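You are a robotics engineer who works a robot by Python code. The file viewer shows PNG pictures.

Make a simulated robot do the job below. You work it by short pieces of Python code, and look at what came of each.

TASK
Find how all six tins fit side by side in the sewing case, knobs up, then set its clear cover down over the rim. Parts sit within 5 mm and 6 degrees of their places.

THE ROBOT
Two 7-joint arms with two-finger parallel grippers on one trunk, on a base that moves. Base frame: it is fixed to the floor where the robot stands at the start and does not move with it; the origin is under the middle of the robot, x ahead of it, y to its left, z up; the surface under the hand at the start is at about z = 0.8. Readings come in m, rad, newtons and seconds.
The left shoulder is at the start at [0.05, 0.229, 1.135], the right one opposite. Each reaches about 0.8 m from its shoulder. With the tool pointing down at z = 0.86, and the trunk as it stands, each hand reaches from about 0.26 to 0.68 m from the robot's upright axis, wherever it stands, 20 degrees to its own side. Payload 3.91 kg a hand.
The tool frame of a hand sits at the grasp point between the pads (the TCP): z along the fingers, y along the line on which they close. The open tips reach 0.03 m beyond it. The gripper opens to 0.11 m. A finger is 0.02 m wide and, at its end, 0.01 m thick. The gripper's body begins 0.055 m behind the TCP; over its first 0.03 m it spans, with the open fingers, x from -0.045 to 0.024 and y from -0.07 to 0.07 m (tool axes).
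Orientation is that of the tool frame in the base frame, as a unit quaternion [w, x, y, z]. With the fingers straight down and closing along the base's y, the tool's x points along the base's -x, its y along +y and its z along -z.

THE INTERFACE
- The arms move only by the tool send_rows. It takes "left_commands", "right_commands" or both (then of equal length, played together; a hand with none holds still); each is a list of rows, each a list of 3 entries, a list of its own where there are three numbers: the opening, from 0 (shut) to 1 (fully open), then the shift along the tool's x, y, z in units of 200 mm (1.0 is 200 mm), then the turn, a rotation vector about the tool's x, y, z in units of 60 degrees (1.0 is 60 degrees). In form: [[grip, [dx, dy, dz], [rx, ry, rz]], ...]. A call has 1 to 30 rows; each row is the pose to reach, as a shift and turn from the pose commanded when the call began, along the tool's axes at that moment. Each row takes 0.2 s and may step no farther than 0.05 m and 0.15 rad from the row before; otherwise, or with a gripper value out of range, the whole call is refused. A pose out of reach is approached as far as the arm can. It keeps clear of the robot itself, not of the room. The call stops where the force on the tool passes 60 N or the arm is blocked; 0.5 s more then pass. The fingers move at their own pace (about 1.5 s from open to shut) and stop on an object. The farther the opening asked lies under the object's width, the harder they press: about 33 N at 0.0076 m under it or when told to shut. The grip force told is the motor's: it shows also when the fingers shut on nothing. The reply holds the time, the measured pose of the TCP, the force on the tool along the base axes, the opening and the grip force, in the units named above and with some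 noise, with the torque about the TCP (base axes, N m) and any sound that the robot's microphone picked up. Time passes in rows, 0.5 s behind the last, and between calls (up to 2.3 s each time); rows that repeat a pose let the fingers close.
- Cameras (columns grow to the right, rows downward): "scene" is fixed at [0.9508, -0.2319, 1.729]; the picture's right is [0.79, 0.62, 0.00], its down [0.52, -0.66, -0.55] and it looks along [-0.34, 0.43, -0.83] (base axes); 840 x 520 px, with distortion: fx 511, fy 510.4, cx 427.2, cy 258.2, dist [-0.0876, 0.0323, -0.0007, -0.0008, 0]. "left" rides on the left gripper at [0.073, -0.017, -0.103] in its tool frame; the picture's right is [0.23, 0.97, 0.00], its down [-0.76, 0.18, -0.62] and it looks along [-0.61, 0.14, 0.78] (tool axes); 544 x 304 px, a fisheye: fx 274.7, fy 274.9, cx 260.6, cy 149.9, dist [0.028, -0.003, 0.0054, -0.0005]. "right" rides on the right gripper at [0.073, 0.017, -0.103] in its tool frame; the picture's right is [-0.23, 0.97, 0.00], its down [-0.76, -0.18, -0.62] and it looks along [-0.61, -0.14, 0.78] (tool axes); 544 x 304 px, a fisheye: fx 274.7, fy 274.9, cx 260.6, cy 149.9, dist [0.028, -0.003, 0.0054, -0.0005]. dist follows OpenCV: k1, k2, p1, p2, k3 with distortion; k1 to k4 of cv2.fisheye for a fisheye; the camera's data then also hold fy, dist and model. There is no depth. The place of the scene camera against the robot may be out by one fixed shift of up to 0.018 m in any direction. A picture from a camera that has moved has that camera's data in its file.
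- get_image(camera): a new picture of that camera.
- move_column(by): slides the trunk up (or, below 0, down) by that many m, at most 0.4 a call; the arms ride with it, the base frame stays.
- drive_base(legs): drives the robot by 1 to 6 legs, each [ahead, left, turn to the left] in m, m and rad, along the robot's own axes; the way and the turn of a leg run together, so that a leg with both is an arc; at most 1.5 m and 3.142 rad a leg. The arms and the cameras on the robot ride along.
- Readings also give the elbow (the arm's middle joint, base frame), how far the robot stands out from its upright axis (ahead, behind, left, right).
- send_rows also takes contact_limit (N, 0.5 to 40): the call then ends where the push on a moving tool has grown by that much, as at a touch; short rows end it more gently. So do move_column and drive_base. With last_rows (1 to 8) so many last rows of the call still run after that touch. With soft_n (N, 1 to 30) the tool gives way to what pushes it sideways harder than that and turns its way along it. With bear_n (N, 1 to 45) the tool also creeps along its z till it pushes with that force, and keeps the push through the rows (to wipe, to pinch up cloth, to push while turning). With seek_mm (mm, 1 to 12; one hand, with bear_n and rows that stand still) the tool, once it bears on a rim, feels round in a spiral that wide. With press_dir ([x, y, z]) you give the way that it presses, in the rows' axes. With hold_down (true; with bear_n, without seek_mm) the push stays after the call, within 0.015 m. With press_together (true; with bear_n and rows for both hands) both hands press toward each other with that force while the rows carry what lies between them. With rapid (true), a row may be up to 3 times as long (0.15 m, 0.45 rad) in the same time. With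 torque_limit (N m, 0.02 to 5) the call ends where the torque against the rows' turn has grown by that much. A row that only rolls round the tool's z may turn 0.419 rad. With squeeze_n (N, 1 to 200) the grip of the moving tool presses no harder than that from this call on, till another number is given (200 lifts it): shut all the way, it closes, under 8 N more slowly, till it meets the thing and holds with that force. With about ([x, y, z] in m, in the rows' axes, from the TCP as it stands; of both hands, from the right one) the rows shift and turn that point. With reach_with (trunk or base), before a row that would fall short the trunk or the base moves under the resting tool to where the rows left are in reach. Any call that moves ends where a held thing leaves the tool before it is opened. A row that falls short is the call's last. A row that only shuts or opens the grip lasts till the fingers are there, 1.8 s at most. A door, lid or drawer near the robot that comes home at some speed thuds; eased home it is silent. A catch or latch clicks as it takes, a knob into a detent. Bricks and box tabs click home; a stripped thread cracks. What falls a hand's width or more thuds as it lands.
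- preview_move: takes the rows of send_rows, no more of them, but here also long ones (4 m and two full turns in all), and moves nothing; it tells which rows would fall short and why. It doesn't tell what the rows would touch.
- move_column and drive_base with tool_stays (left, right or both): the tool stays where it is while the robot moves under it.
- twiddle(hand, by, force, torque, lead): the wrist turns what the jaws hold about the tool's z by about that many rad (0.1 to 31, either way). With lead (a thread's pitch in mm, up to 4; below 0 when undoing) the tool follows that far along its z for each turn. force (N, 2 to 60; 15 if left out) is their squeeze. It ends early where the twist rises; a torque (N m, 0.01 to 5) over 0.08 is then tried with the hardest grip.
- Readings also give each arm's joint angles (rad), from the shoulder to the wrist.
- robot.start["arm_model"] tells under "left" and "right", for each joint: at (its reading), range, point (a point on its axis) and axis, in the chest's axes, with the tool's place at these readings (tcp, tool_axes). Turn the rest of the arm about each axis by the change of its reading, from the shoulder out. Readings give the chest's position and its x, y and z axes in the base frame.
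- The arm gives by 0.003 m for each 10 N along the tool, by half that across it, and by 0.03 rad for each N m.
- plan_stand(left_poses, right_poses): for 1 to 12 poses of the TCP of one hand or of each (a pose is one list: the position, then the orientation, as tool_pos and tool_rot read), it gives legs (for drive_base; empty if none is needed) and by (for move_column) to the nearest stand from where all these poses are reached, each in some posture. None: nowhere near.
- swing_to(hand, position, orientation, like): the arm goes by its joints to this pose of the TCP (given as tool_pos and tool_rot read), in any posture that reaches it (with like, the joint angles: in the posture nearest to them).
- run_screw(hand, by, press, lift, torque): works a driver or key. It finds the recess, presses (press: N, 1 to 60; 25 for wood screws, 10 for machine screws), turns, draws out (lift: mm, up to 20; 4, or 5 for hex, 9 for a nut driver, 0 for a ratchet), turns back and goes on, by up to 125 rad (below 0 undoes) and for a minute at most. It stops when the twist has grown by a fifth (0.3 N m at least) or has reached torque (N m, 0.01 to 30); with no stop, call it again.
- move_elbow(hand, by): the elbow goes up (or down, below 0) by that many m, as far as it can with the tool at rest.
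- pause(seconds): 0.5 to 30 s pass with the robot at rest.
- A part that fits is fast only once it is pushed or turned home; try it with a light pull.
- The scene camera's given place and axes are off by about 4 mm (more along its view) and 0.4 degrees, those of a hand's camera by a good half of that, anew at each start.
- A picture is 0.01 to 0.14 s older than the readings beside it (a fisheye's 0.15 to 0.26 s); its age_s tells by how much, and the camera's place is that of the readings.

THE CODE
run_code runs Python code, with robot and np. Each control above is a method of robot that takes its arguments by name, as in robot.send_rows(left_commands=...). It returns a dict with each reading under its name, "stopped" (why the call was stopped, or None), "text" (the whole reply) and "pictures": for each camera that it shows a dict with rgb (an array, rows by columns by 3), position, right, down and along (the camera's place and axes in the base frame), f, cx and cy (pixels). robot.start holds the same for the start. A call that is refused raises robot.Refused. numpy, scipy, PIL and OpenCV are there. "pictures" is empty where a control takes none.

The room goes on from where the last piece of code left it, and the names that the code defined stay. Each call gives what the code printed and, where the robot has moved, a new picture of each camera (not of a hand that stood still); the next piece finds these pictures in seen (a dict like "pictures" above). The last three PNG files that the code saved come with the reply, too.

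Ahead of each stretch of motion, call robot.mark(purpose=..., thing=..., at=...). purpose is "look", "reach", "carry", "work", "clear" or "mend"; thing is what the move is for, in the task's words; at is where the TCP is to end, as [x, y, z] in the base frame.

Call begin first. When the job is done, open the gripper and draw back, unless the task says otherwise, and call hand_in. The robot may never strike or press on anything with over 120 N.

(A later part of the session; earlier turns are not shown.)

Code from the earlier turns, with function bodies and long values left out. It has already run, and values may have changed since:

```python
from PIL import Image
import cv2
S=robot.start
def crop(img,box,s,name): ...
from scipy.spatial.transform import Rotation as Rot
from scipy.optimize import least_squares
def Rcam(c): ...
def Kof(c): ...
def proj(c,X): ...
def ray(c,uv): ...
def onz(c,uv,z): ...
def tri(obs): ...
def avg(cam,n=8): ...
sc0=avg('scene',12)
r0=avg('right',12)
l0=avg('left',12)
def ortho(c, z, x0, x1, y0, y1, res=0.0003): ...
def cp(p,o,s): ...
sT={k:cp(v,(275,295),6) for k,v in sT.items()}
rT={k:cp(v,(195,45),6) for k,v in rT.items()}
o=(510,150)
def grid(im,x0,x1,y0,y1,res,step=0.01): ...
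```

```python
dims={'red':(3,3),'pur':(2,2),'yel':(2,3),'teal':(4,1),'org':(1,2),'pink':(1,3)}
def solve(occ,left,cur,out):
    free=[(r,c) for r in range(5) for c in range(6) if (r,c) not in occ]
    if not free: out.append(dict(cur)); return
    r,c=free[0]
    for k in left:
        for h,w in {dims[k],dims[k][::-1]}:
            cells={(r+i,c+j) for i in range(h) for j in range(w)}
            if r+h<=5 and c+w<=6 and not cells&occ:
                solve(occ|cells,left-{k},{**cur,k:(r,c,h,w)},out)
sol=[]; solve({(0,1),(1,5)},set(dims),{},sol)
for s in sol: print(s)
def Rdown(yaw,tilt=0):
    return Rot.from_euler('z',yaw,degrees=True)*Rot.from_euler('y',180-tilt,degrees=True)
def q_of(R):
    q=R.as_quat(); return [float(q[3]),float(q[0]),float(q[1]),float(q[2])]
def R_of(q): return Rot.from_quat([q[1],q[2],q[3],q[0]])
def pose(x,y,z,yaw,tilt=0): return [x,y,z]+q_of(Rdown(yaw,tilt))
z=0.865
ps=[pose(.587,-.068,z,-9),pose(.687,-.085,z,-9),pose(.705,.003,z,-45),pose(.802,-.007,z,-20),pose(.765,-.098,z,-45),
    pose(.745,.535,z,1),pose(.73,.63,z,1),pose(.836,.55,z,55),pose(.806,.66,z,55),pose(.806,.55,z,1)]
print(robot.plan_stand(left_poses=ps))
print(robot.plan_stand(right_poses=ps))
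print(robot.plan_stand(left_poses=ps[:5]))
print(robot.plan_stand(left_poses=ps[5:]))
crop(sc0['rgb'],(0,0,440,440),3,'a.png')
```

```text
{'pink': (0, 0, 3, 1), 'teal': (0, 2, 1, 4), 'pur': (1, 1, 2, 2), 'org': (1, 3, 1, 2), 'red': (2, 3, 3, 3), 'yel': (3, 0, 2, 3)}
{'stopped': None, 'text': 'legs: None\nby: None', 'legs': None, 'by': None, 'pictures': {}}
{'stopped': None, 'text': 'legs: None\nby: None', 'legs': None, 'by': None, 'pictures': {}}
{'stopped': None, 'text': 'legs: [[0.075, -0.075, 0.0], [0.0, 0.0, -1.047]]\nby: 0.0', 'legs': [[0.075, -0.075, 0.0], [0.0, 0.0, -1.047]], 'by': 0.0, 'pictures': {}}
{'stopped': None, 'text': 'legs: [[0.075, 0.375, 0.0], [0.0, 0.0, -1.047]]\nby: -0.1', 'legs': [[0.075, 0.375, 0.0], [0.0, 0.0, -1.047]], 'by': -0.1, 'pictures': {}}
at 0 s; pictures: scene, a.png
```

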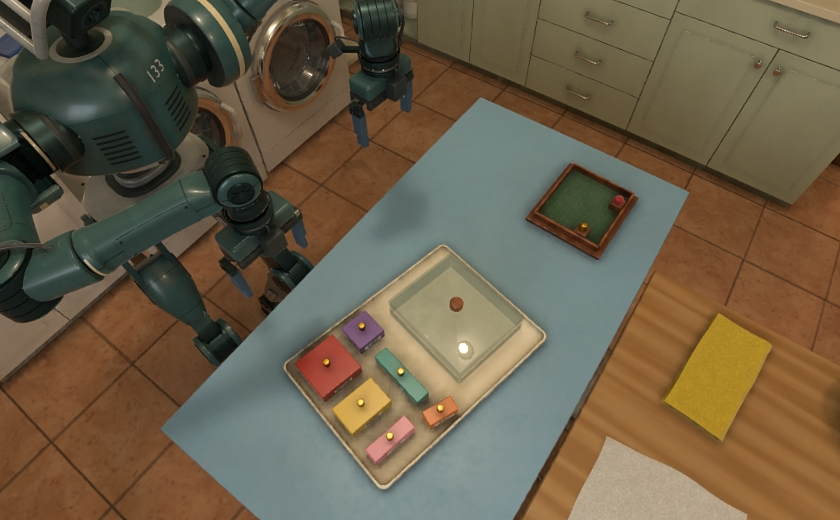

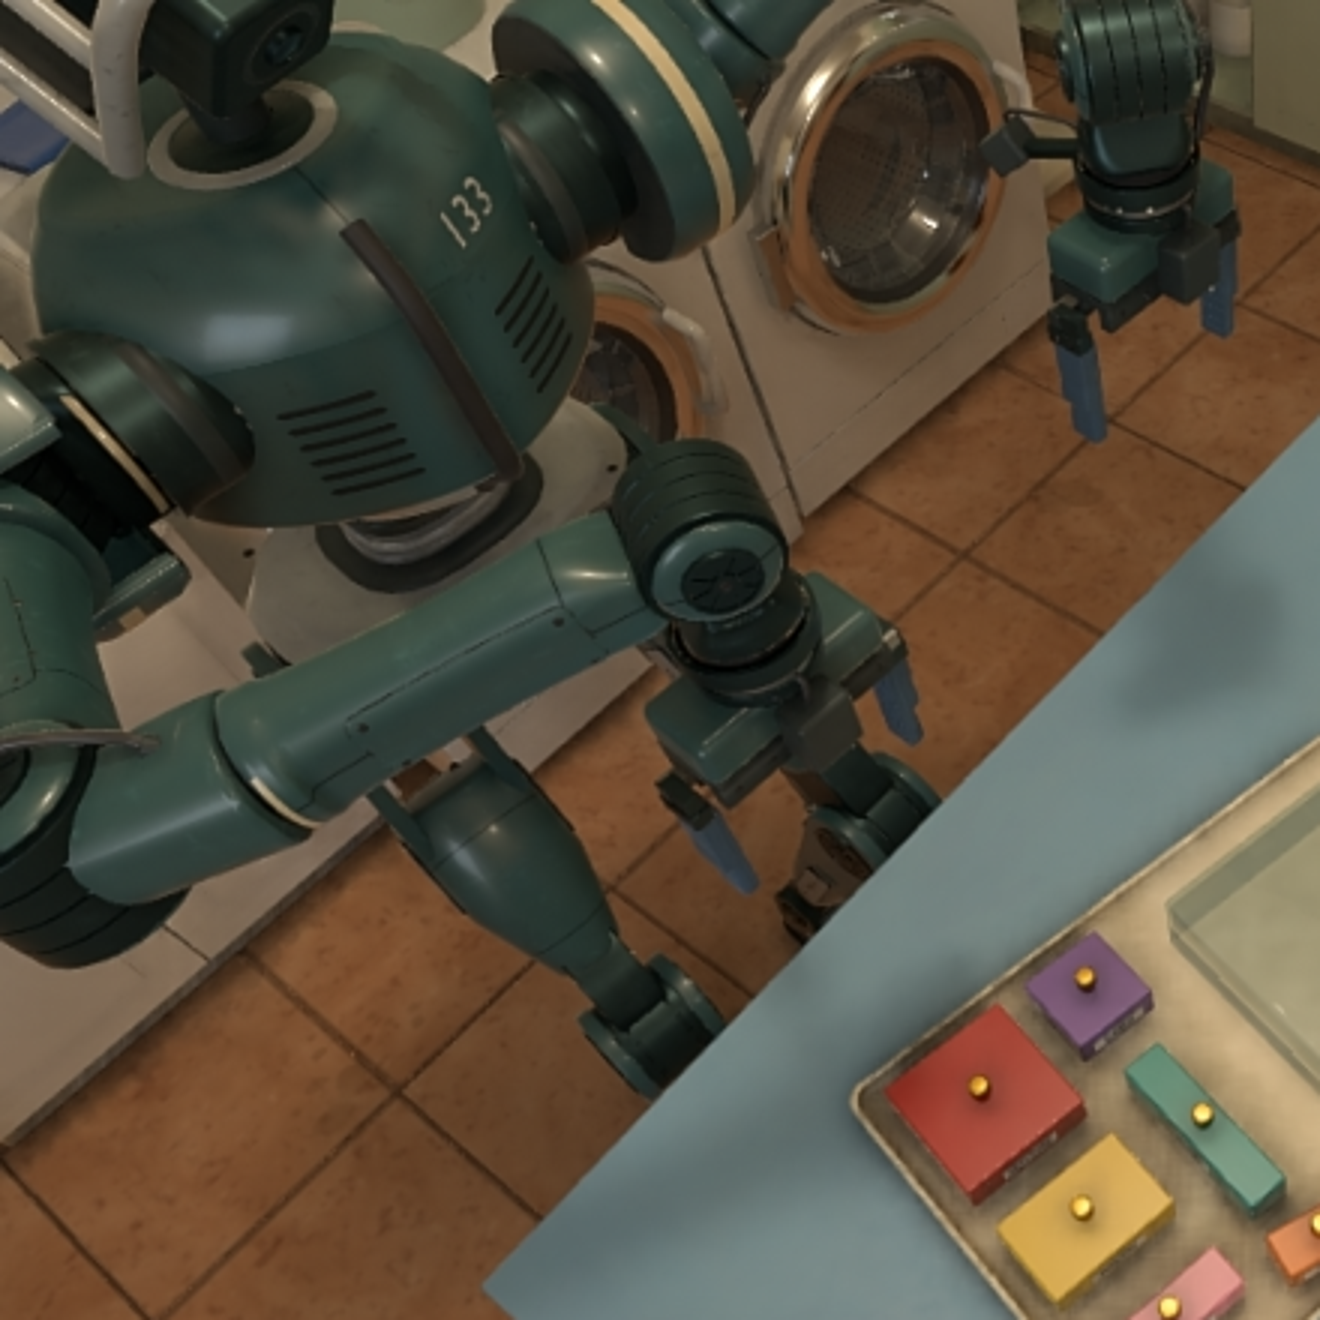

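```python
def ony(c,uv,y):
    d=ray(c,uv); t=(y-c['position'][1])/d[:,1]
    return c['position']+d*t[:,None]
print('chest front',ony(sc0,[(170,160),(118,76)],0).round(3))
print('waist front',ony(sc0,[(160,183)],0).round(3))
for zz in (0.8,0.85,0.9,0.95): print(zz,'pelvis sides',onz(sc0,[(84,212),(205,148),(143,168)],zz).round(3).tolist())
for x in (0.65,0.7,0.75,0.8,0.85,0.9):
    r=robot.plan_stand(left_poses=[pose(x,.45,z,0)],right_poses=[pose(x,0.0,z,0)]); print('both',x,r['legs'],r['by'])
for x in (0.8,0.85,0.88,0.91,0.94,0.97):
    r=robot.plan_stand(left_poses=[pose(x,.3,z,0)]); print('left',x,r['legs'],r['by'])
for t in (5,10,15,20,25,30):
    ps=[pose(.587,-.068,z,-9),pose(.687,-.085,z,-9),pose(.705,.003,z,-45,t),pose(.802,-.007,z,-20,t),pose(.765,-.098,z,-45,t),
    pose(.745,.535,z,1),pose(.73,.63,z,1),pose(.836,.55,z,55,t),pose(.806,.66,z,55,t),pose(.806,.55,z,1,t)]
    r=robot.plan_stand(left_poses=ps); print('tilt',t,r['legs'],r['by'])
```

```text
chest front [[0.149 0.    1.041]
 [0.13  0.    1.223]]
waist front [[-0.011  0.     0.866]]
0.8 pelvis sides [[-0.157, -0.154, 0.8], [-0.092, 0.164, 0.8], [-0.164, 0.021, 0.8]]
0.85 pelvis sides [[-0.098, -0.158, 0.85], [-0.036, 0.143, 0.85], [-0.104, 0.007, 0.85]]
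0.9 pelvis sides [[-0.038, -0.162, 0.9], [0.02, 0.122, 0.9], [-0.044, -0.006, 0.9]]
0.95 pelvis sides [[0.021, -0.166, 0.95], [0.076, 0.1, 0.95], [0.016, -0.02, 0.95]]
both 0.65 [[0.075, 0.225, 0.0]] -0.1
both 0.7 [[0.075, 0.225, 0.0]] -0.1
both 0.75 None None
both 0.8 None None
both 0.85 None None
both 0.9 None None
left 0.8 [[0.075, 0.15, 0.0], [0.0, 0.0, -1.047]] -0.1
left 0.85 [[0.075, 0.15, 0.0], [0.0, 0.0, -1.047]] -0.1
left 0.88 [[0.075, 0.3, 0.0], [0.0, 0.0, -1.571]] -0.1
left 0.91 None None
left 0.94 None None
left 0.97 None None
tilt 5 None None
tilt 10 None None
tilt 15 [[0.075, 0.225, 0.0], [0.0, 0.0, -1.047]] -0.1
tilt 20 [[0.075, 0.225, 0.0], [0.0, 0.0, -1.047]] -0.1
tilt 25 [[0.075, 0.225, 0.0], [0.0, 0.0, -1.047]] -0.1
tilt 30 [[0.075, 0.225, 0.0], [0.0, 0.0, -1.047]] -0.1
at 0 s; pictures: scene
```

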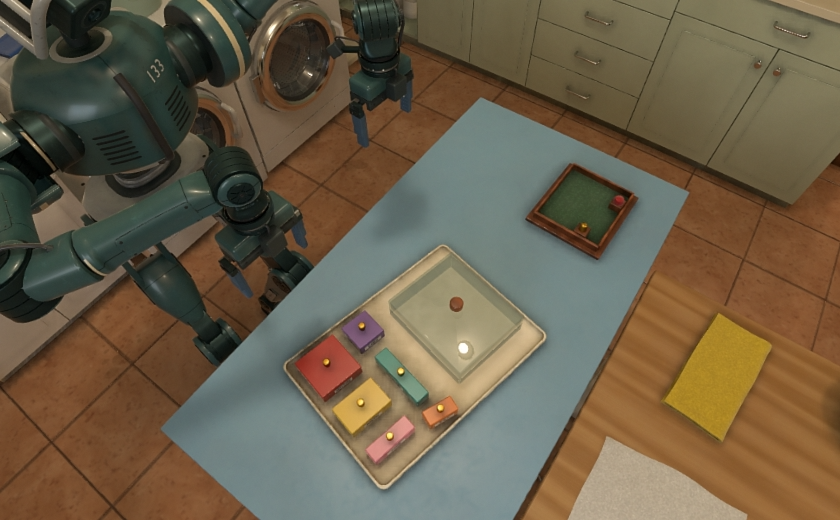

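```python
AM=S['arm_model']['left']; q0=np.array(AM['at']); LIM=np.array(AM['range']); PT=np.array(AM['point']); AX=np.array(AM['axis']); AX/=np.linalg.norm(AX,axis=1)[:,None]
def rod(a,t):
    K=np.array([[0,-a[2],a[1]],[a[2],0,-a[0]],[-a[1],a[0],0]]); return np.eye(3)+np.sin(t)*K+(1-np.cos(t))*K@K
def fk(q):
    R=np.eye(3);t=np.zeros(3);el=None
    for i in range(7):
        if i==3: el=R@PT[3]+t
        Ri=rod(AX[i],q[i]-q0[i]); ti=PT[i]-Ri@PT[i]
        t=R@ti+t; R=R@Ri
    return R@np.array(AM['tcp'])+t,R@np.array(AM['tool_axes']).T,el
def ik(p,R,qs):
    def f(q):
        a,b,_=fk(q); m=np.minimum(q-LIM[:,0],LIM[:,1]-q)
        return np.r_[(a-p)*100,Rot.from_matrix(b@R.T).as_rotvec()*30,0.3*np.maximum(0,0.6-m),0.02*(q-qs)]
    r=least_squares(f,np.clip(qs,LIM[:,0]+1e-3,LIM[:,1]-1e-3),bounds=(LIM[:,0],LIM[:,1]),max_nfev=40)
    return r.x,np.linalg.norm(r.fun[:3])*10
def tochest(p,R,st):
    Rz=Rot.from_euler('z',st[2],degrees=True)
    return Rz.inv().apply(np.array(p)-[st[0],st[1],st[3]]),(Rz.inv()*R).as_matrix()
z=0.868
key=[('red',.587,-.068,z,-9),('redP',.745,.535,z,1),('yel',.687,-.085,z,-9),('yelP',.73,.63,z,1),('pink',.765,-.098,z,-50),('pinkP',.806,.66,z,50),('teal',.705,.003,z,-50),('tealP',.836,.55,z,50),('org',.802,-.007,z,-20),('orgP',.806,.55,z,1),('mid',.72,.3,.98,0)]
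for st in [(0.12,0.235,-60,1.06),(0.12,0.29,-75,1.06),(0.12,0.29,-75,1.03),(0.13,0.29,-75,1.09),(0.13,0.33,-85,1.06)]:
    print(st); q=q0.copy()
    for n,x,y,zz,yw in key:
        p,R=tochest((x,y,zz),Rdown(yw),st); q,e=ik(p,R,q0)
        print('  ',n,q.round(2),round(e,1),'d',round(np.linalg.norm(p+[0,0,.19]-PT[1]),3))
```

```text
(0.12, 0.235, -60, 1.06)
   red [-1.01  2.48  0.72  1.63  2.03 -1.11  1.56] 0.0 d 0.447
   redP [-0.93  0.81  1.56  1.56  1.09 -2.    0.19] 0.0 d 0.462
   yel [-1.1   2.51  0.67  1.23  2.17 -1.18  1.2 ] 0.0 d 0.521
   yelP [-0.95  0.78  1.73  1.33  0.95 -2.01 -0.15] 0.0 d 0.504
   pink [-1.15  2.57  0.55  0.95  2.35 -1.19  0.22] 18.1 d 0.584
   pinkP [-0.66  1.13  1.85  0.75  0.43 -1.92  0.37] 0.0 d 0.582
   teal [-0.91  2.28  0.52  1.51  2.06 -1.14  0.48] 0.0 d 0.472
   tealP [-0.74  1.1   1.47  1.04  0.9  -1.91  0.82] 0.0 d 0.55
   org [-1.11  2.39  0.53  0.99  2.27 -1.22  0.63] 0.0 d 0.555
   orgP [-0.81  1.    1.52  1.22  0.95 -1.96  0.03] 0.0 d 0.523
   mid [ 0.8   2.14 -0.82  1.88  1.96 -1.52  0.93] 0.0 d 0.392
(0.12, 0.29, -75, 1.06)
   red [-0.85  2.25  0.53  1.68  1.99 -1.12  1.61] 0.0 d 0.436
   redP [-1.06  0.55  1.76  1.59  1.1  -2.01  0.18] 0.0 d 0.456
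   yel [-0.95  2.28  0.47  1.3   2.15 -1.16  1.24] 0.0 d 0.51
   yelP [-1.07  0.52  1.91  1.36  0.97 -2.01 -0.15] 0.0 d 0.5
   pink [-1.15  2.35  0.51  0.85  2.32 -1.26  0.21] 0.0 d 0.573
   pinkP [-0.98  0.89  2.17  0.8   0.49 -1.93  0.39] 0.0 d 0.577
   teal [-0.63  2.01  0.28  1.57  1.95 -1.2   0.56] 0.0 d 0.46
   tealP [-0.85  0.89  1.84  1.09  0.71 -2.01  0.74] 0.0 d 0.542
   org [-0.88  2.14  0.29  1.08  2.24 -1.2   0.68] 0.0 d 0.544
   orgP [-0.96  0.76  1.8   1.26  0.89 -2.01 -0.  ] 0.0 d 0.516
   mid [ 1.1   2.35 -1.09  1.92  1.92 -1.58  0.96] 0.0 d 0.382
(0.12, 0.29, -75, 1.03)
   red [-0.8   2.23  0.57  1.68  2.   -1.21  1.61] 0.0 d 0.437
   redP [-1.15  0.57  1.8   1.59  1.19 -2.01  0.22] 3.1 d 0.456
   yel [-0.9   2.26  0.51  1.3   2.14 -1.24  1.25] 0.0 d 0.51
   yelP [-1.15  0.53  1.94  1.36  1.05 -2.01 -0.12] 5.0 d 0.5
   pink [-1.1   2.35  0.53  0.84  2.29 -1.33  0.22] 0.0 d 0.573
   pinkP [-1.08  0.91  2.22  0.8   0.54 -1.97  0.41] 0.0 d 0.578
   teal [-0.58  1.99  0.33  1.56  1.93 -1.31  0.57] 0.0 d 0.461
   tealP [-1.02  0.9   1.88  1.08  0.86 -2.01  0.81] 0.0 d 0.543
   org [-0.82  2.13  0.32  1.08  2.2  -1.28  0.69] 0.0 d 0.544
   orgP [-1.1   0.78  1.85  1.26  1.02 -2.01  0.05] 0.0 d 0.517
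   mid [ 1.05  2.37 -1.    1.88  1.98 -1.63  0.94] 0.0 d 0.392
(0.13, 0.29, -75, 1.09)
   red [-0.91  2.28  0.51  1.7   1.97 -1.04  1.65] 0.0 d 0.432
   redP [-1.01  0.49  1.7   1.63  1.06 -1.97  0.17] 0.0 d 0.448
   yel [-0.99  2.29  0.45  1.33  2.15 -1.08  1.27] 0.0 d 0.504
   yelP [-1.    0.47  1.88  1.4   0.92 -1.98 -0.17] 0.0 d 0.493
   pink [-1.15  2.4   0.35  0.9   2.46 -1.15  0.19] 0.1 d 0.566
   pinkP [-1.15  1.19 -0.18  0.03  2.86 -1.44  0.28] 78.9 d 0.57
   teal [-0.69  2.04  0.24  1.6   1.96 -1.09  0.59] 0.0 d 0.454
   tealP [-0.83  0.81  1.77  1.14  0.74 -1.96  0.77] 0.0 d 0.535
   org [-0.92  2.14  0.26  1.13  2.25 -1.12  0.7 ] 0.0 d 0.536
   orgP [-0.91  0.7   1.74  1.31  0.87 -1.97 -0.  ] 0.0 d 0.508
   mid [ 1.18  2.35 -1.2   1.99  1.85 -1.53  1.  ] 0.0 d 0.365
(0.13, 0.33, -85, 1.06)
   red [-0.7   2.09  0.39  1.71  1.94 -1.16  1.66] 0.0 d 0.431
   redP [-1.11  0.37  1.85  1.62  1.12 -2.01  0.19] 0.0 d 0.449
   yel [-0.79  2.12  0.32  1.34  2.1  -1.18  1.29] 0.0 d 0.504
   yelP [ 0.57  2.4  -2.51  1.39  0.18  0.87  2.31] 0.0 d 0.494
   pink [-1.02  2.19  0.37  0.9   2.3  -1.25  0.24] 0.0 d 0.566
   pinkP [ 1.21  2.51 -2.08  0.86  2.29 -1.27  0.51] 0.0 d 0.571
   teal [-0.19  1.72  0.04  1.6   1.71 -1.42  0.65] 0.0 d 0.453
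   tealP [ 0.99  2.43 -1.99  1.14  2.39 -1.12  0.77] 0.1 d 0.535
   org [-0.61  1.97  0.07  1.13  2.14 -1.23  0.74] 0.0 d 0.536
   orgP [-1.05  0.58  1.92  1.3   0.92 -2.01  0.02] 0.0 d 0.509
   mid [ 1.21  2.52 -1.19  1.96  1.9  -1.61  0.98] 0.0 d 0.374
at 0 s; pictures: none, as the robot has not moved
```

```python
def mkrows(p0,R0,way):
    return [[float(g),(R0.inv().apply(np.array(p)-p0)/0.2).tolist(),((R0.inv()*R).as_rotvec()/np.radians(60)).tolist()] for g,p,R in way]
K={k[0]:k[1:] for k in key}
def hyp(st,names):
    way=[]
    for n in names:
        x,y,zz,yw=K[n]
        for h in ([0.98] if n=='mid' else [0.96,zz,0.96]):
            p,R=tochest((x,y,h),Rdown(yw),st); way.append((1,p+[0.0012,0,1.1354],Rot.from_matrix(R)))
    r=robot.preview_move(left_commands=mkrows(np.array(S['left_tool_pos']),R_of(S['left_tool_rot']),way))
    return r['text']
K['mid']=(.80,.3,.98,0)
for st in [(0.12,0.235,-60,1.06),(0.12,0.29,-75,1.06),(0.12,0.29,-75,1.135),(0.12,0.32,-85,1.08)]:
    print(st)
    print(hyp(st,['red','mid','redP','mid','yel','mid','yelP']))
    print(hyp(st,['pink','mid','pinkP','mid','org','mid','tealP']))
```

```text
(0.12, 0.235, -60, 1.06)
every row is in reach
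left hand would fall short: row 1, 2, 3, 5, 7, 8, 9, 13 (row 1: joint 1, 2 at its end (1 is at the shoulder); short by 0.007 m and 0.0 rad; another posture of the arm reaches the last pose; with reach_with the robot looks for a place from which the rows are in reach)
(0.12, 0.29, -75, 1.06)
left hand would fall short: row 6, 13, 14, 15 (row 6: joint 2, 6 at its end (1 is at the shoulder); short by 0.034 m and 0.0 rad; another posture of the arm reaches the last pose; with reach_with the robot looks for a place from which the rows are in reach)
every row is in reach
(0.12, 0.29, -75, 1.135)
every row is in reach
left hand would fall short: row 2 (row 2: joint 1, 2, 5 at its end (1 is at the shoulder); short by 0.035 m and 0.0 rad; another posture of the arm reaches the last pose; with reach_with the robot looks for a place from which the rows are in reach)
(0.12, 0.32, -85, 1.08)
left hand would fall short: row 5, 6, 7, 8, 13, 14, 15 (row 5: joint 2, 6 at its end (1 is at the shoulder); short by 0.099 m and 0.0 rad; another posture of the arm reaches the last pose; with reach_with the robot looks for a place from which the rows are in reach)
every row is in reach
at 0 s; pictures: scene
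```

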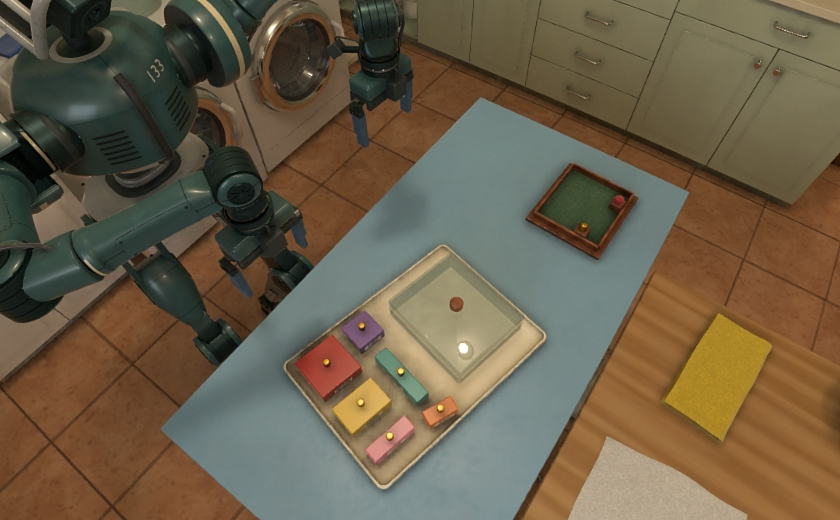

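```python
import time
def stand(x,sy,hd,h):
    o=Rot.from_euler('z',hd,degrees=True).apply([0.05,0.229,0]); return (x,sy-o[1],hd,h)
def hyp2(st,names,bulge=0.06,tl=0):
    way=[];prev=None
    for n in names:
        x,y,zz,yw=K[n]; t=tl if n.startswith('pink') else 0
        pts=[]
        if prev is not None:
            for s in (.25,.5,.75):
                pts.append((prev[0]+(x-prev[0])*s+bulge*4*s*(1-s),prev[1]+(y-prev[1])*s,0.975,prev[2]+(yw-prev[2])*s,prev[3]+(t-prev[3])*s))
        pts+=[(x,y,.93,yw,t),(x,y,zz,yw,t),(x,y,.93,yw,t)]
        prev=(x,y,yw,t)
        for a in pts:
            p,R=tochest(a[:3],Rdown(a[3],a[4]),st); way.append((1,p+[0.0012,0,1.1354],Rot.from_matrix(R)))
    r=robot.preview_move(left_commands=mkrows(np.array(S['left_tool_pos']),R_of(S['left_tool_rot']),way))
    t=r['text']
    return 'ok' if t.startswith('every') else t.split('row ')[1].split(' (')[0].replace(' ','')
t0=time.time()
for hd in (-55,-62,-69,-76):
  for h in (1.03,1.07,1.11):
    for sy in (0.29,):
      st=stand(0.13,sy,hd,h)
      print(np.round(st,3),hyp2(st,['red','redP','yel','yelP']),'|',hyp2(st,['yelP','pink','pinkP','teal']),'|',hyp2(st,['yelP','pink','pinkP','teal'],tl=12),'|',hyp2(st,['teal','tealP','org','orgP']),round(time.time()-t0))
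```

```text
[  0.13   0.2  -55.     1.03] 5 | 7,8,9,12 | ok | ok 5
[  0.13   0.2  -55.     1.07] 6,7,10,18,19 | ok | ok | ok 8
[  0.13   0.2  -55.     1.11] ok | ok | ok | ok 13
[  0.13    0.227 -62.      1.03 ] ok | ok | ok | ok 17
[  0.13    0.227 -62.      1.07 ] ok | ok | ok | ok 23
[  0.13    0.227 -62.      1.11 ] ok | ok | ok | ok 26
[  0.13    0.255 -69.      1.03 ] ok | 1,2 | 1,2 | ok 29
[  0.13    0.255 -69.      1.07 ] ok | 1,2,3 | 1,2,3 | ok 32
[  0.13    0.255 -69.      1.11 ] ok | 1,2,3,4 | 1,2,3,4 | ok 34
[  0.13    0.283 -76.      1.03 ] 7,8,9,19,20,21 | 1,2,3,4 | 1,2,3,4 | ok 38
[  0.13    0.283 -76.      1.07 ] 7,8,9,19,20,21 | 1,2,3,4 | 1,2,3,4 | ok 42
[  0.13    0.283 -76.      1.11 ] 7,8,9,10,19,20,21 | 1,2,3,4 | 1,2,3,4 | ok 46
at 0 s; pictures: scene
```

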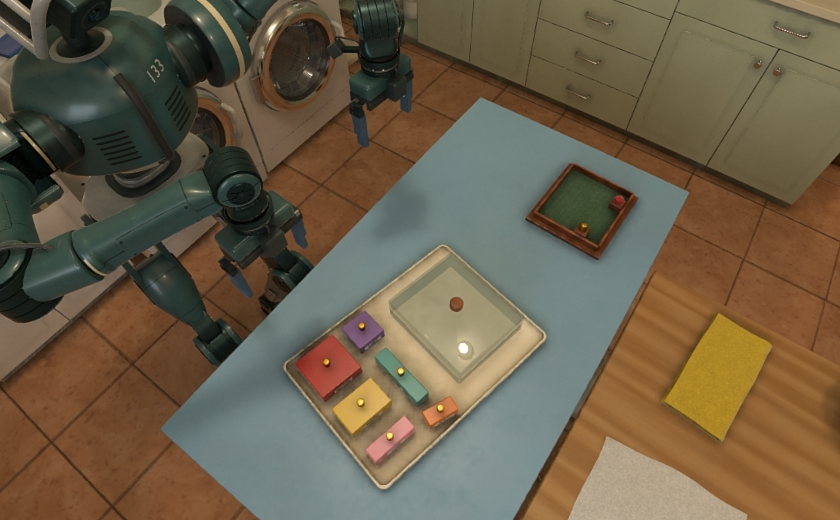

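```python
for x,sy,hd,h in [(0.13,0.29,-61,1.135),(0.12,0.29,-61,1.135),(0.13,0.275,-60,1.135),(0.13,0.305,-61,1.135),(0.12,0.29,-61,1.09)]:
      st=stand(x,sy,hd,h)
      print(np.round(st,3),hyp2(st,['red','redP','yel','yelP']),'|',hyp2(st,['yelP','pink','pinkP','teal']),'|',hyp2(st,['teal','tealP','org','orgP']))
print('right leg',ony(sc0,np.array([(430,760),(500,850),(650,1020),(255,660)])/3,-0.12).round(3))
print('washer',onz(sc0,[(265,172),(5,380)],0).round(2))
print('feet',onz(sc0,np.array([(650,1020),(870,810)])/3,0.08).round(2))
```

```text
[  0.13    0.223 -61.      1.135] ok | ok | ok
[  0.12    0.223 -61.      1.135] ok | ok | ok
[  0.13    0.204 -60.      1.135] ok | ok | ok
[  0.13    0.238 -61.      1.135] ok | ok | ok
[  0.12    0.223 -61.      1.09 ] ok | ok | ok
right leg [[-0.052 -0.12   0.679]
 [-0.075 -0.12   0.506]
 [-0.013 -0.12   0.205]
 [-0.88  -0.12   0.16 ]]
washer [[-0.64  0.58  0.  ]
 [-0.64 -0.71  0.  ]]
feet [[-0.09 -0.11  0.08]
 [-0.1   0.26  0.08]]
at 0 s; pictures: scene
```

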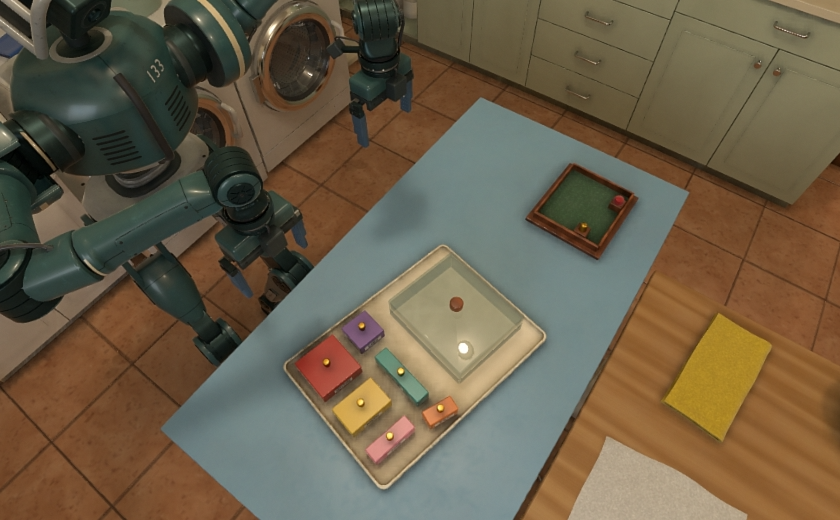

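```python
th=np.radians(-61); d=np.array([0.125,0.224,0])
al=Rot.from_euler('z',-th/2).apply(d)*(th/2)/np.sin(th/2)
robot.mark(purpose='reach',thing='red tin',at=[0.595,-0.012,1.086])
r=robot.drive_base(legs=[[float(al[0]),float(al[1]),float(th)]])
print(r['text']); last=r
```

```text
time: 3.1
left_tool_pos: [0.5997, 0.0085, 1.0864]
left_tool_rot: [0.0, 0.491, 0.871, 0.0]
left_ft_force: [0.5, 0.8, -0.6]
left_torque: [-0.01, 0.01, 0.0]
left_grip_width: 0.1104
left_grasp_force: 0.1
left_joint angles: [-0.597, 2.272, 0.728, 1.784, 2.122, -1.457, 0.625]
left_elbow: [0.6068, 0.3073, 1.2992]
right_tool_pos: [0.3386, -0.2012, 1.0455]
right_tool_rot: [0.0, 0.492, 0.871, 0.0]
right_ft_force: [-1.0, 0.8, 1.4]
right_torque: [-0.01, 0.02, -0.01]
right_grip_width: 0.1099
right_grasp_force: 0.1
right_joint angles: [1.731, 0.298, -1.475, 1.459, -1.433, 1.73, -1.962]
right_elbow: [0.0455, -0.2261, 1.1877]
trunk travel left (down, up): [-0.355, 0.148]
robot x, y, heading: [0.1207, 0.2285, -1.028]
stands out: [0.524, 0.295, 0.532, 0.363]
chest position: [0.1216, 0.2269, 1.1352]
chest axes: [[0.5159, -0.8566, 0.0], [0.8566, 0.5159, -0.0003], [0.0002, 0.0002, 1.0]]
at 3 s; pictures: scene, right, left
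```

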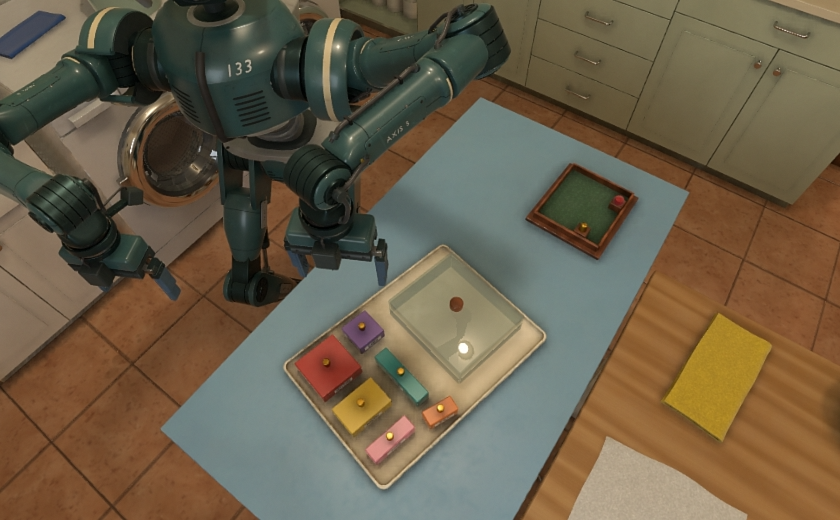

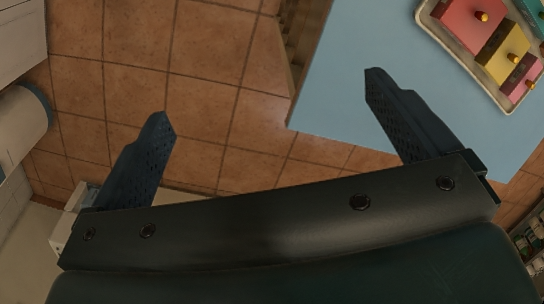

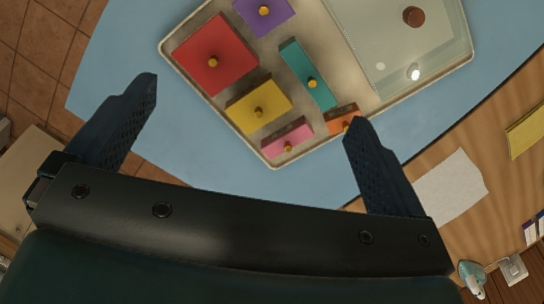

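```python
g=robot.get_image(camera='left'); print(g['text'])
L=[robot.get_image(camera='left') for i in range(6)]
for g in L: print(g.get('left_tool_pos'),g.get('left_tool_rot'),g['pictures']['left']['position'],g['pictures']['left']['along'])
l1=avg('left',8); r1=avg('right',8); sc1=avg('scene',8)
crop(l1['rgb'],(150,0,490,180),4,'a.png')
for n,s,l in [('red',(326,361.5),(212,62)),('pur',(361.3,325.3),(264,11)),('yel',(360.3,402),(258,113)),('teal',(400.3,370.7),(313,84)),('pink',(389.5,435.3),(288,149)),('cover',(456,302.5),(415,17))]:
    print(n,tri([(sc0,s),(l1,l)]))
```

```text
taken
None None [0.547  0.0615 1.189 ] [ 0.4342 -0.4462 -0.7825]
None None [0.547  0.0615 1.189 ] [ 0.4342 -0.4462 -0.7825]
None None [0.547  0.0615 1.189 ] [ 0.4342 -0.4462 -0.7825]
None None [0.547  0.0615 1.189 ] [ 0.4342 -0.4462 -0.7825]
None None [0.547  0.0615 1.189 ] [ 0.4342 -0.4462 -0.7825]
None None [0.547  0.0615 1.189 ] [ 0.4342 -0.4462 -0.7825]
red (array([ 0.58820996, -0.06932169,  0.85330358]), [array([-0.4,  0. ]), array([ 0.5, -0. ])])
pur (array([0.59061743, 0.02413748, 0.85544291]), [array([-0.5,  0.1]), array([ 0.8, -0.1])])
yel (array([ 0.68642405, -0.08591135,  0.84873276]), [array([-0.4,  0.1]), array([ 0.5, -0.1])])
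teal (array([0.70571248, 0.00092768, 0.85288912]), [array([-0.4,  0.2]), array([ 0.6, -0.1])])
pink (array([ 0.76453278, -0.09894704,  0.85142203]), [array([-0.6,  0.2]), array([ 0.6, -0.1])])
cover (array([0.71003777, 0.15971017, 0.88136675]), [array([-1. ,  1.1]), array([ 2.1, -0.7])])
at 3 s; pictures: a.png
```

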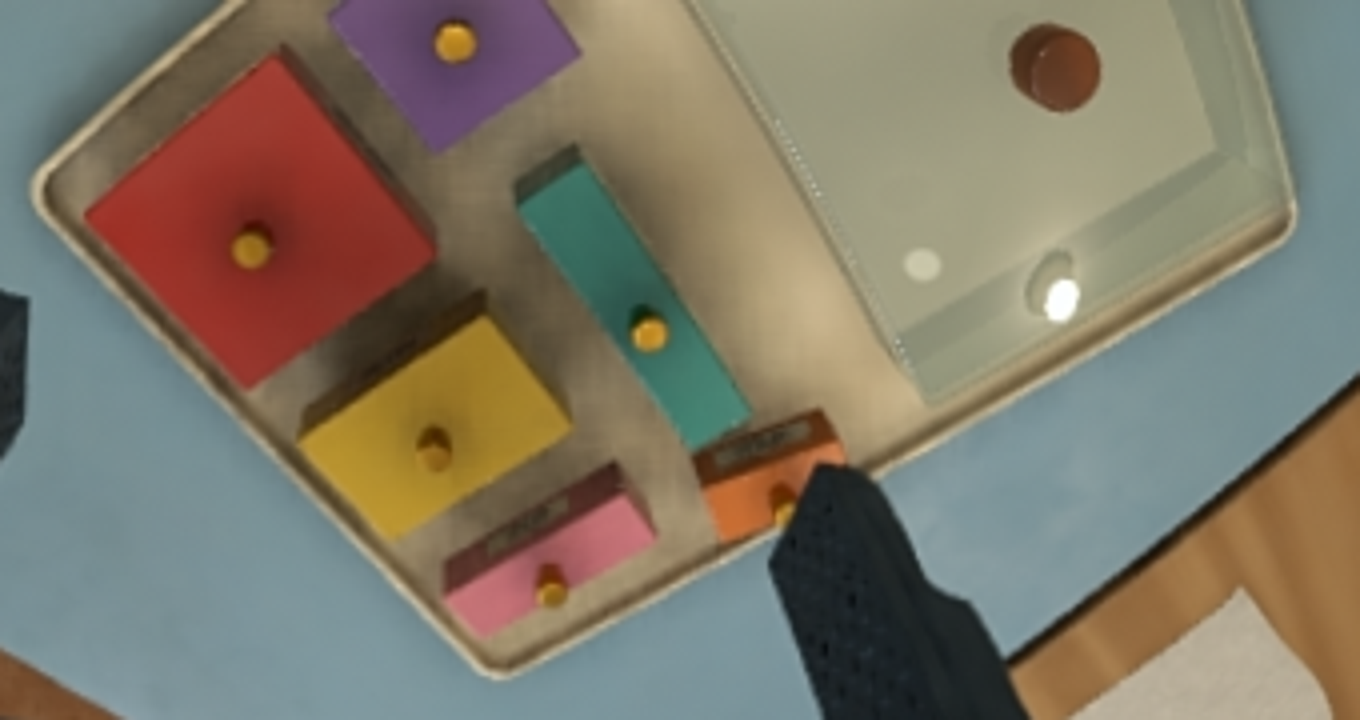

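```python
print(last['pictures']['left']['position'] if last['pictures'] else None, seen['left']['position'] if 'left' in seen else None)
Rt=R_of(last['left_tool_rot']); Rtc=np.mean([Rt.inv().as_matrix()@Rcam(l1),R_of(S['left_tool_rot']).inv().as_matrix()@Rcam(l0)],0); print(Rtc.T.round(4))
def mkcam(c,pos,R):
    d=dict(c); d['position']=np.array(pos,float); d['right'],d['down'],d['along']=R[:,0],R[:,1],R[:,2]; return d
ptc=np.array([0.073,-0.017,-0.103])
ct=mkcam(l0,ptc,Rtc)
def overlay(c,segs,box,s,name,pts=None,gain=1.0,col=(0,255,255)):
    img=np.clip(255*(c['rgb']/255.)**(1/gain),0,255).astype(np.uint8)
    im=Image.fromarray(img).crop(box); im=np.array(im.resize((im.width*s,im.height*s),Image.BICUBIC))
    for a,b in segs:
        uv=proj(c,np.linspace(a,b,12)); uv=(uv-box[:2]+.5)*s-.5
        cv2.polylines(im,[np.round(uv*16).astype(np.int32)],False,col,1,cv2.LINE_AA,4)
    if pts is not None:
        for p in pts:
            p=(np.array(p)-box[:2]+.5)*s-.5; cv2.circle(im,(int(round(p[0])),int(round(p[1]))),1,(255,255,0),-1)
    Image.fromarray(im).save(name)
segs=[]
for sg in (-1,1):
    y=sg*0.0552
    segs+=[((-.01,y,.03),(.01,y,.03)),((.01,y,.03),(.01,y,-.03)),((-.01,y,.03),(-.01,y,-.03)),((.01,y,.03),(.01,y+sg*.01,.03))]
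overlay(ct,segs,(60,50,440,230),4,'a.png',gain=1.8)
```

```text
None [0.547  0.0615 1.189 ]
[[ 2.254e-01  9.743e-01 -2.000e-04]
 [-7.620e-01  1.762e-01 -6.231e-01]
 [-6.070e-01  1.406e-01  7.821e-01]]
at 3 s; pictures: a.png
```

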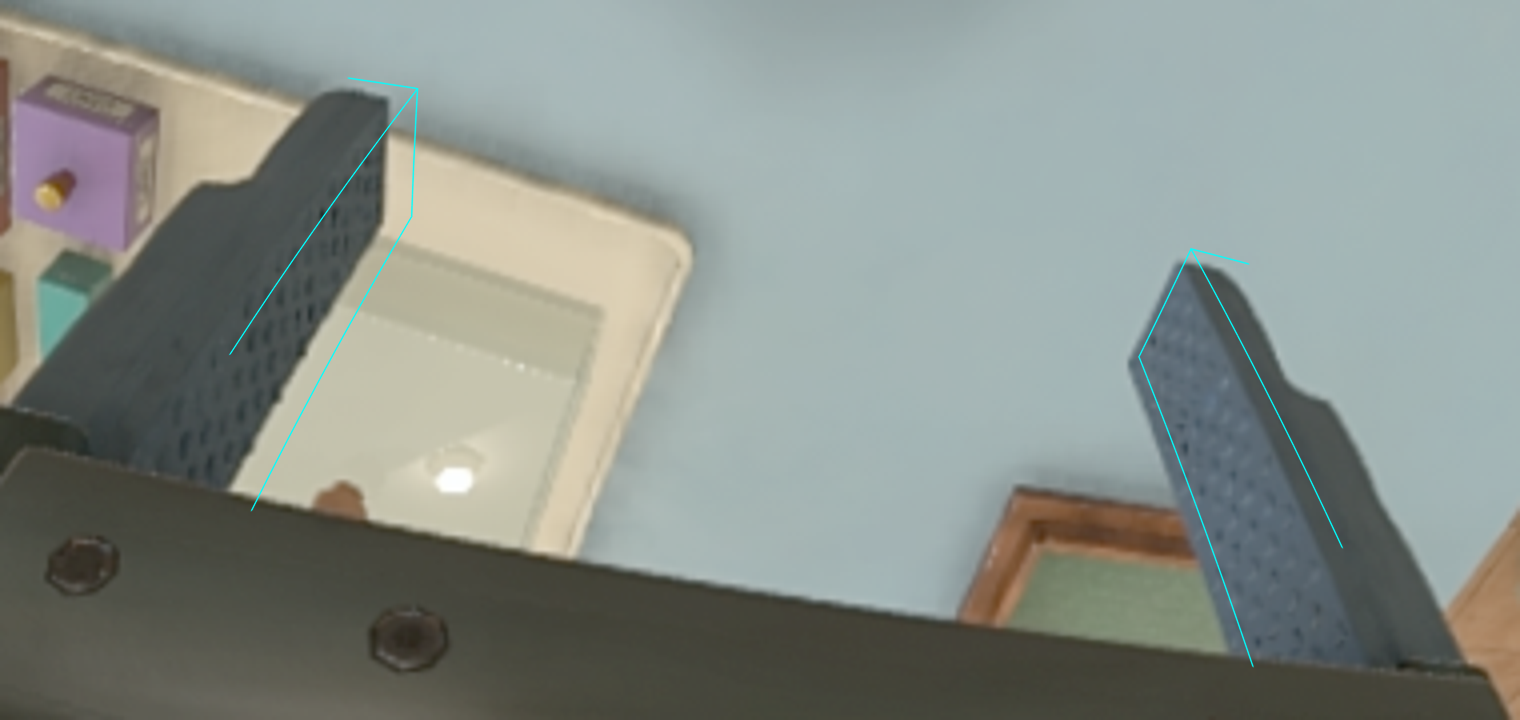

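```python
tip=cp([(388,98),(383,225),(1178,261),(1129,364)],(60,50),4)
print(onz(ct,tip,0.03).round(4)); print(onz(ct,tip,0.028).round(4))
from scipy.spatial.transform import Slerp
from scipy.interpolate import BSpline
cmd={'p':np.array([0.5995,0.0080,1.0865]),'R':Rdown(-58.85),'g':1.0}
def sched(L,ang,vmax=0.045,wmax=0.135,nmin=2):
    # eased progress values
    for n in range(nmin,60):
        k=np.arange(n)+.5; a=min(3.5,n/2)
        v=np.minimum(1,np.minimum(k,n-k)/a); v=np.sin(v*np.pi/2); s=np.cumsum(v)/v.sum(); m=v.max()/v.sum()
        if m*L<=vmax and m*ang<=wmax: return s
def path(ctrl,R1,g1=None,vmax=0.045,nmin=2,rspan=(0,1),gspan=(0,1)):
    C=np.array([cmd['p']]+[np.array(c,float) for c in ctrl]); k=min(2,len(C)-1)
    kn=np.r_[[0]*k,np.linspace(0,1,len(C)-k+1),[1]*k]
    D=BSpline(kn,C,k)(np.linspace(0,1,600)); l=np.r_[0,np.cumsum(np.linalg.norm(np.diff(D,axis=0),axis=1))]+np.linspace(0,1e-9,600)
    ang=(cmd['R'].inv()*R1).magnitude(); s=sched(l[-1],ang/(rspan[1]-rspan[0]),vmax,nmin=nmin)
    sl=Slerp([0,1],Rot.concatenate([cmd['R'],R1])); g0=cmd['g']; g1=g0 if g1 is None else g1
    fr=lambda u,sp: float(np.clip((u-sp[0])/(sp[1]-sp[0]),0,1))
    return [(g0+(g1-g0)*fr(u,gspan),np.array([np.interp(u*l[-1],l,D[:,i]) for i in range(3)]),sl(fr(u,rspan))) for u in s]
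def yaw_of(R):
    x=R.apply([-1,0,0]); return float(np.degrees(np.arctan2(x[1],x[0])))
def prev(way): return robot.preview_move(left_commands=mkrows(cmd['p'],cmd['R'],way))['text']
def go(way,check=True,**kw):
    global last
    if check:
        t=prev(way)
        if not t.startswith('every'): raise RuntimeError(t)
    r=robot.send_rows(left_commands=mkrows(cmd['p'],cmd['R'],way),**kw); last=r
    cmd['g'],cmd['p'],cmd['R']=way[-1][0],np.array(way[-1][1]),way[-1][2]
    Rm=R_of(r['left_tool_rot'])
    print(len(way),'rows t',r['time'],'stopped',r['stopped'],'pos',r['left_tool_pos'],'err mm',((np.array(r['left_tool_pos'])-cmd['p'])*1000).round(1),'rot err deg',np.degrees((Rm*cmd['R'].inv()).as_rotvec()).round(2))
    print('   F',r['left_ft_force'],'T',r['left_torque'],'w',r['left_grip_width'],'gf',r['left_grasp_force'],'q',r['left_joint angles'],'chest',r['chest position'])
    for ln in r['text'].split('\n'):
        if not ln.startswith(('left_','right_','time','trunk','robot x','stands','chest')): print('   >',ln)
    return r
views={}
def look(name,n=6):
    c=avg('left',n); c['cmd']=(cmd['p'].copy(),cmd['R']); c['read']=(np.array(last['left_tool_pos']),R_of(last['left_tool_rot'])); c['w']=last['left_grip_width']; c['q']=np.array(last['left_joint angles']); c['chest']=np.array(last['chest position'])
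    views[name]=c; return c
W=lambda mm: mm/110.4
way=path([(0.589,-0.066,0.98),(0.5875,-0.068,0.902)],Rdown(-9.3),W(32))
print(len(way),prev(way))
robot.mark(purpose='reach',thing='red tin',at=[0.5875,-0.068,0.868])
r=go(way); c=look('red_h')
```

```text
[[ 0.0079 -0.0593  0.03  ]
 [-0.0123 -0.0595  0.03  ]
 [ 0.0075  0.0542  0.03  ]
 [-0.0117  0.0543  0.03  ]]
[[ 0.0089 -0.0586  0.028 ]
 [-0.011  -0.0588  0.028 ]
 [ 0.0085  0.0531  0.028 ]
 [-0.0105  0.0532  0.028 ]]
9 every row is in reach
9 rows t 5.3 stopped None pos [0.5884, -0.0683, 0.9013] err mm [ 0.9 -0.3 -0.7] rot err deg [ 0.24  0.1  -0.34]
   F [-0.4, -0.3, 0.3] T [0.04, 0.0, 0.01] w 0.0316 gf 0.2 q [-1.054, 2.538, 0.644, 1.632, 2.037, -0.991, 1.546] chest [0.1219, 0.2272, 1.1363]
   > left joints allow a turn about the tool's z of: [4.538, -1.396]
at 5 s; pictures: scene, left
```

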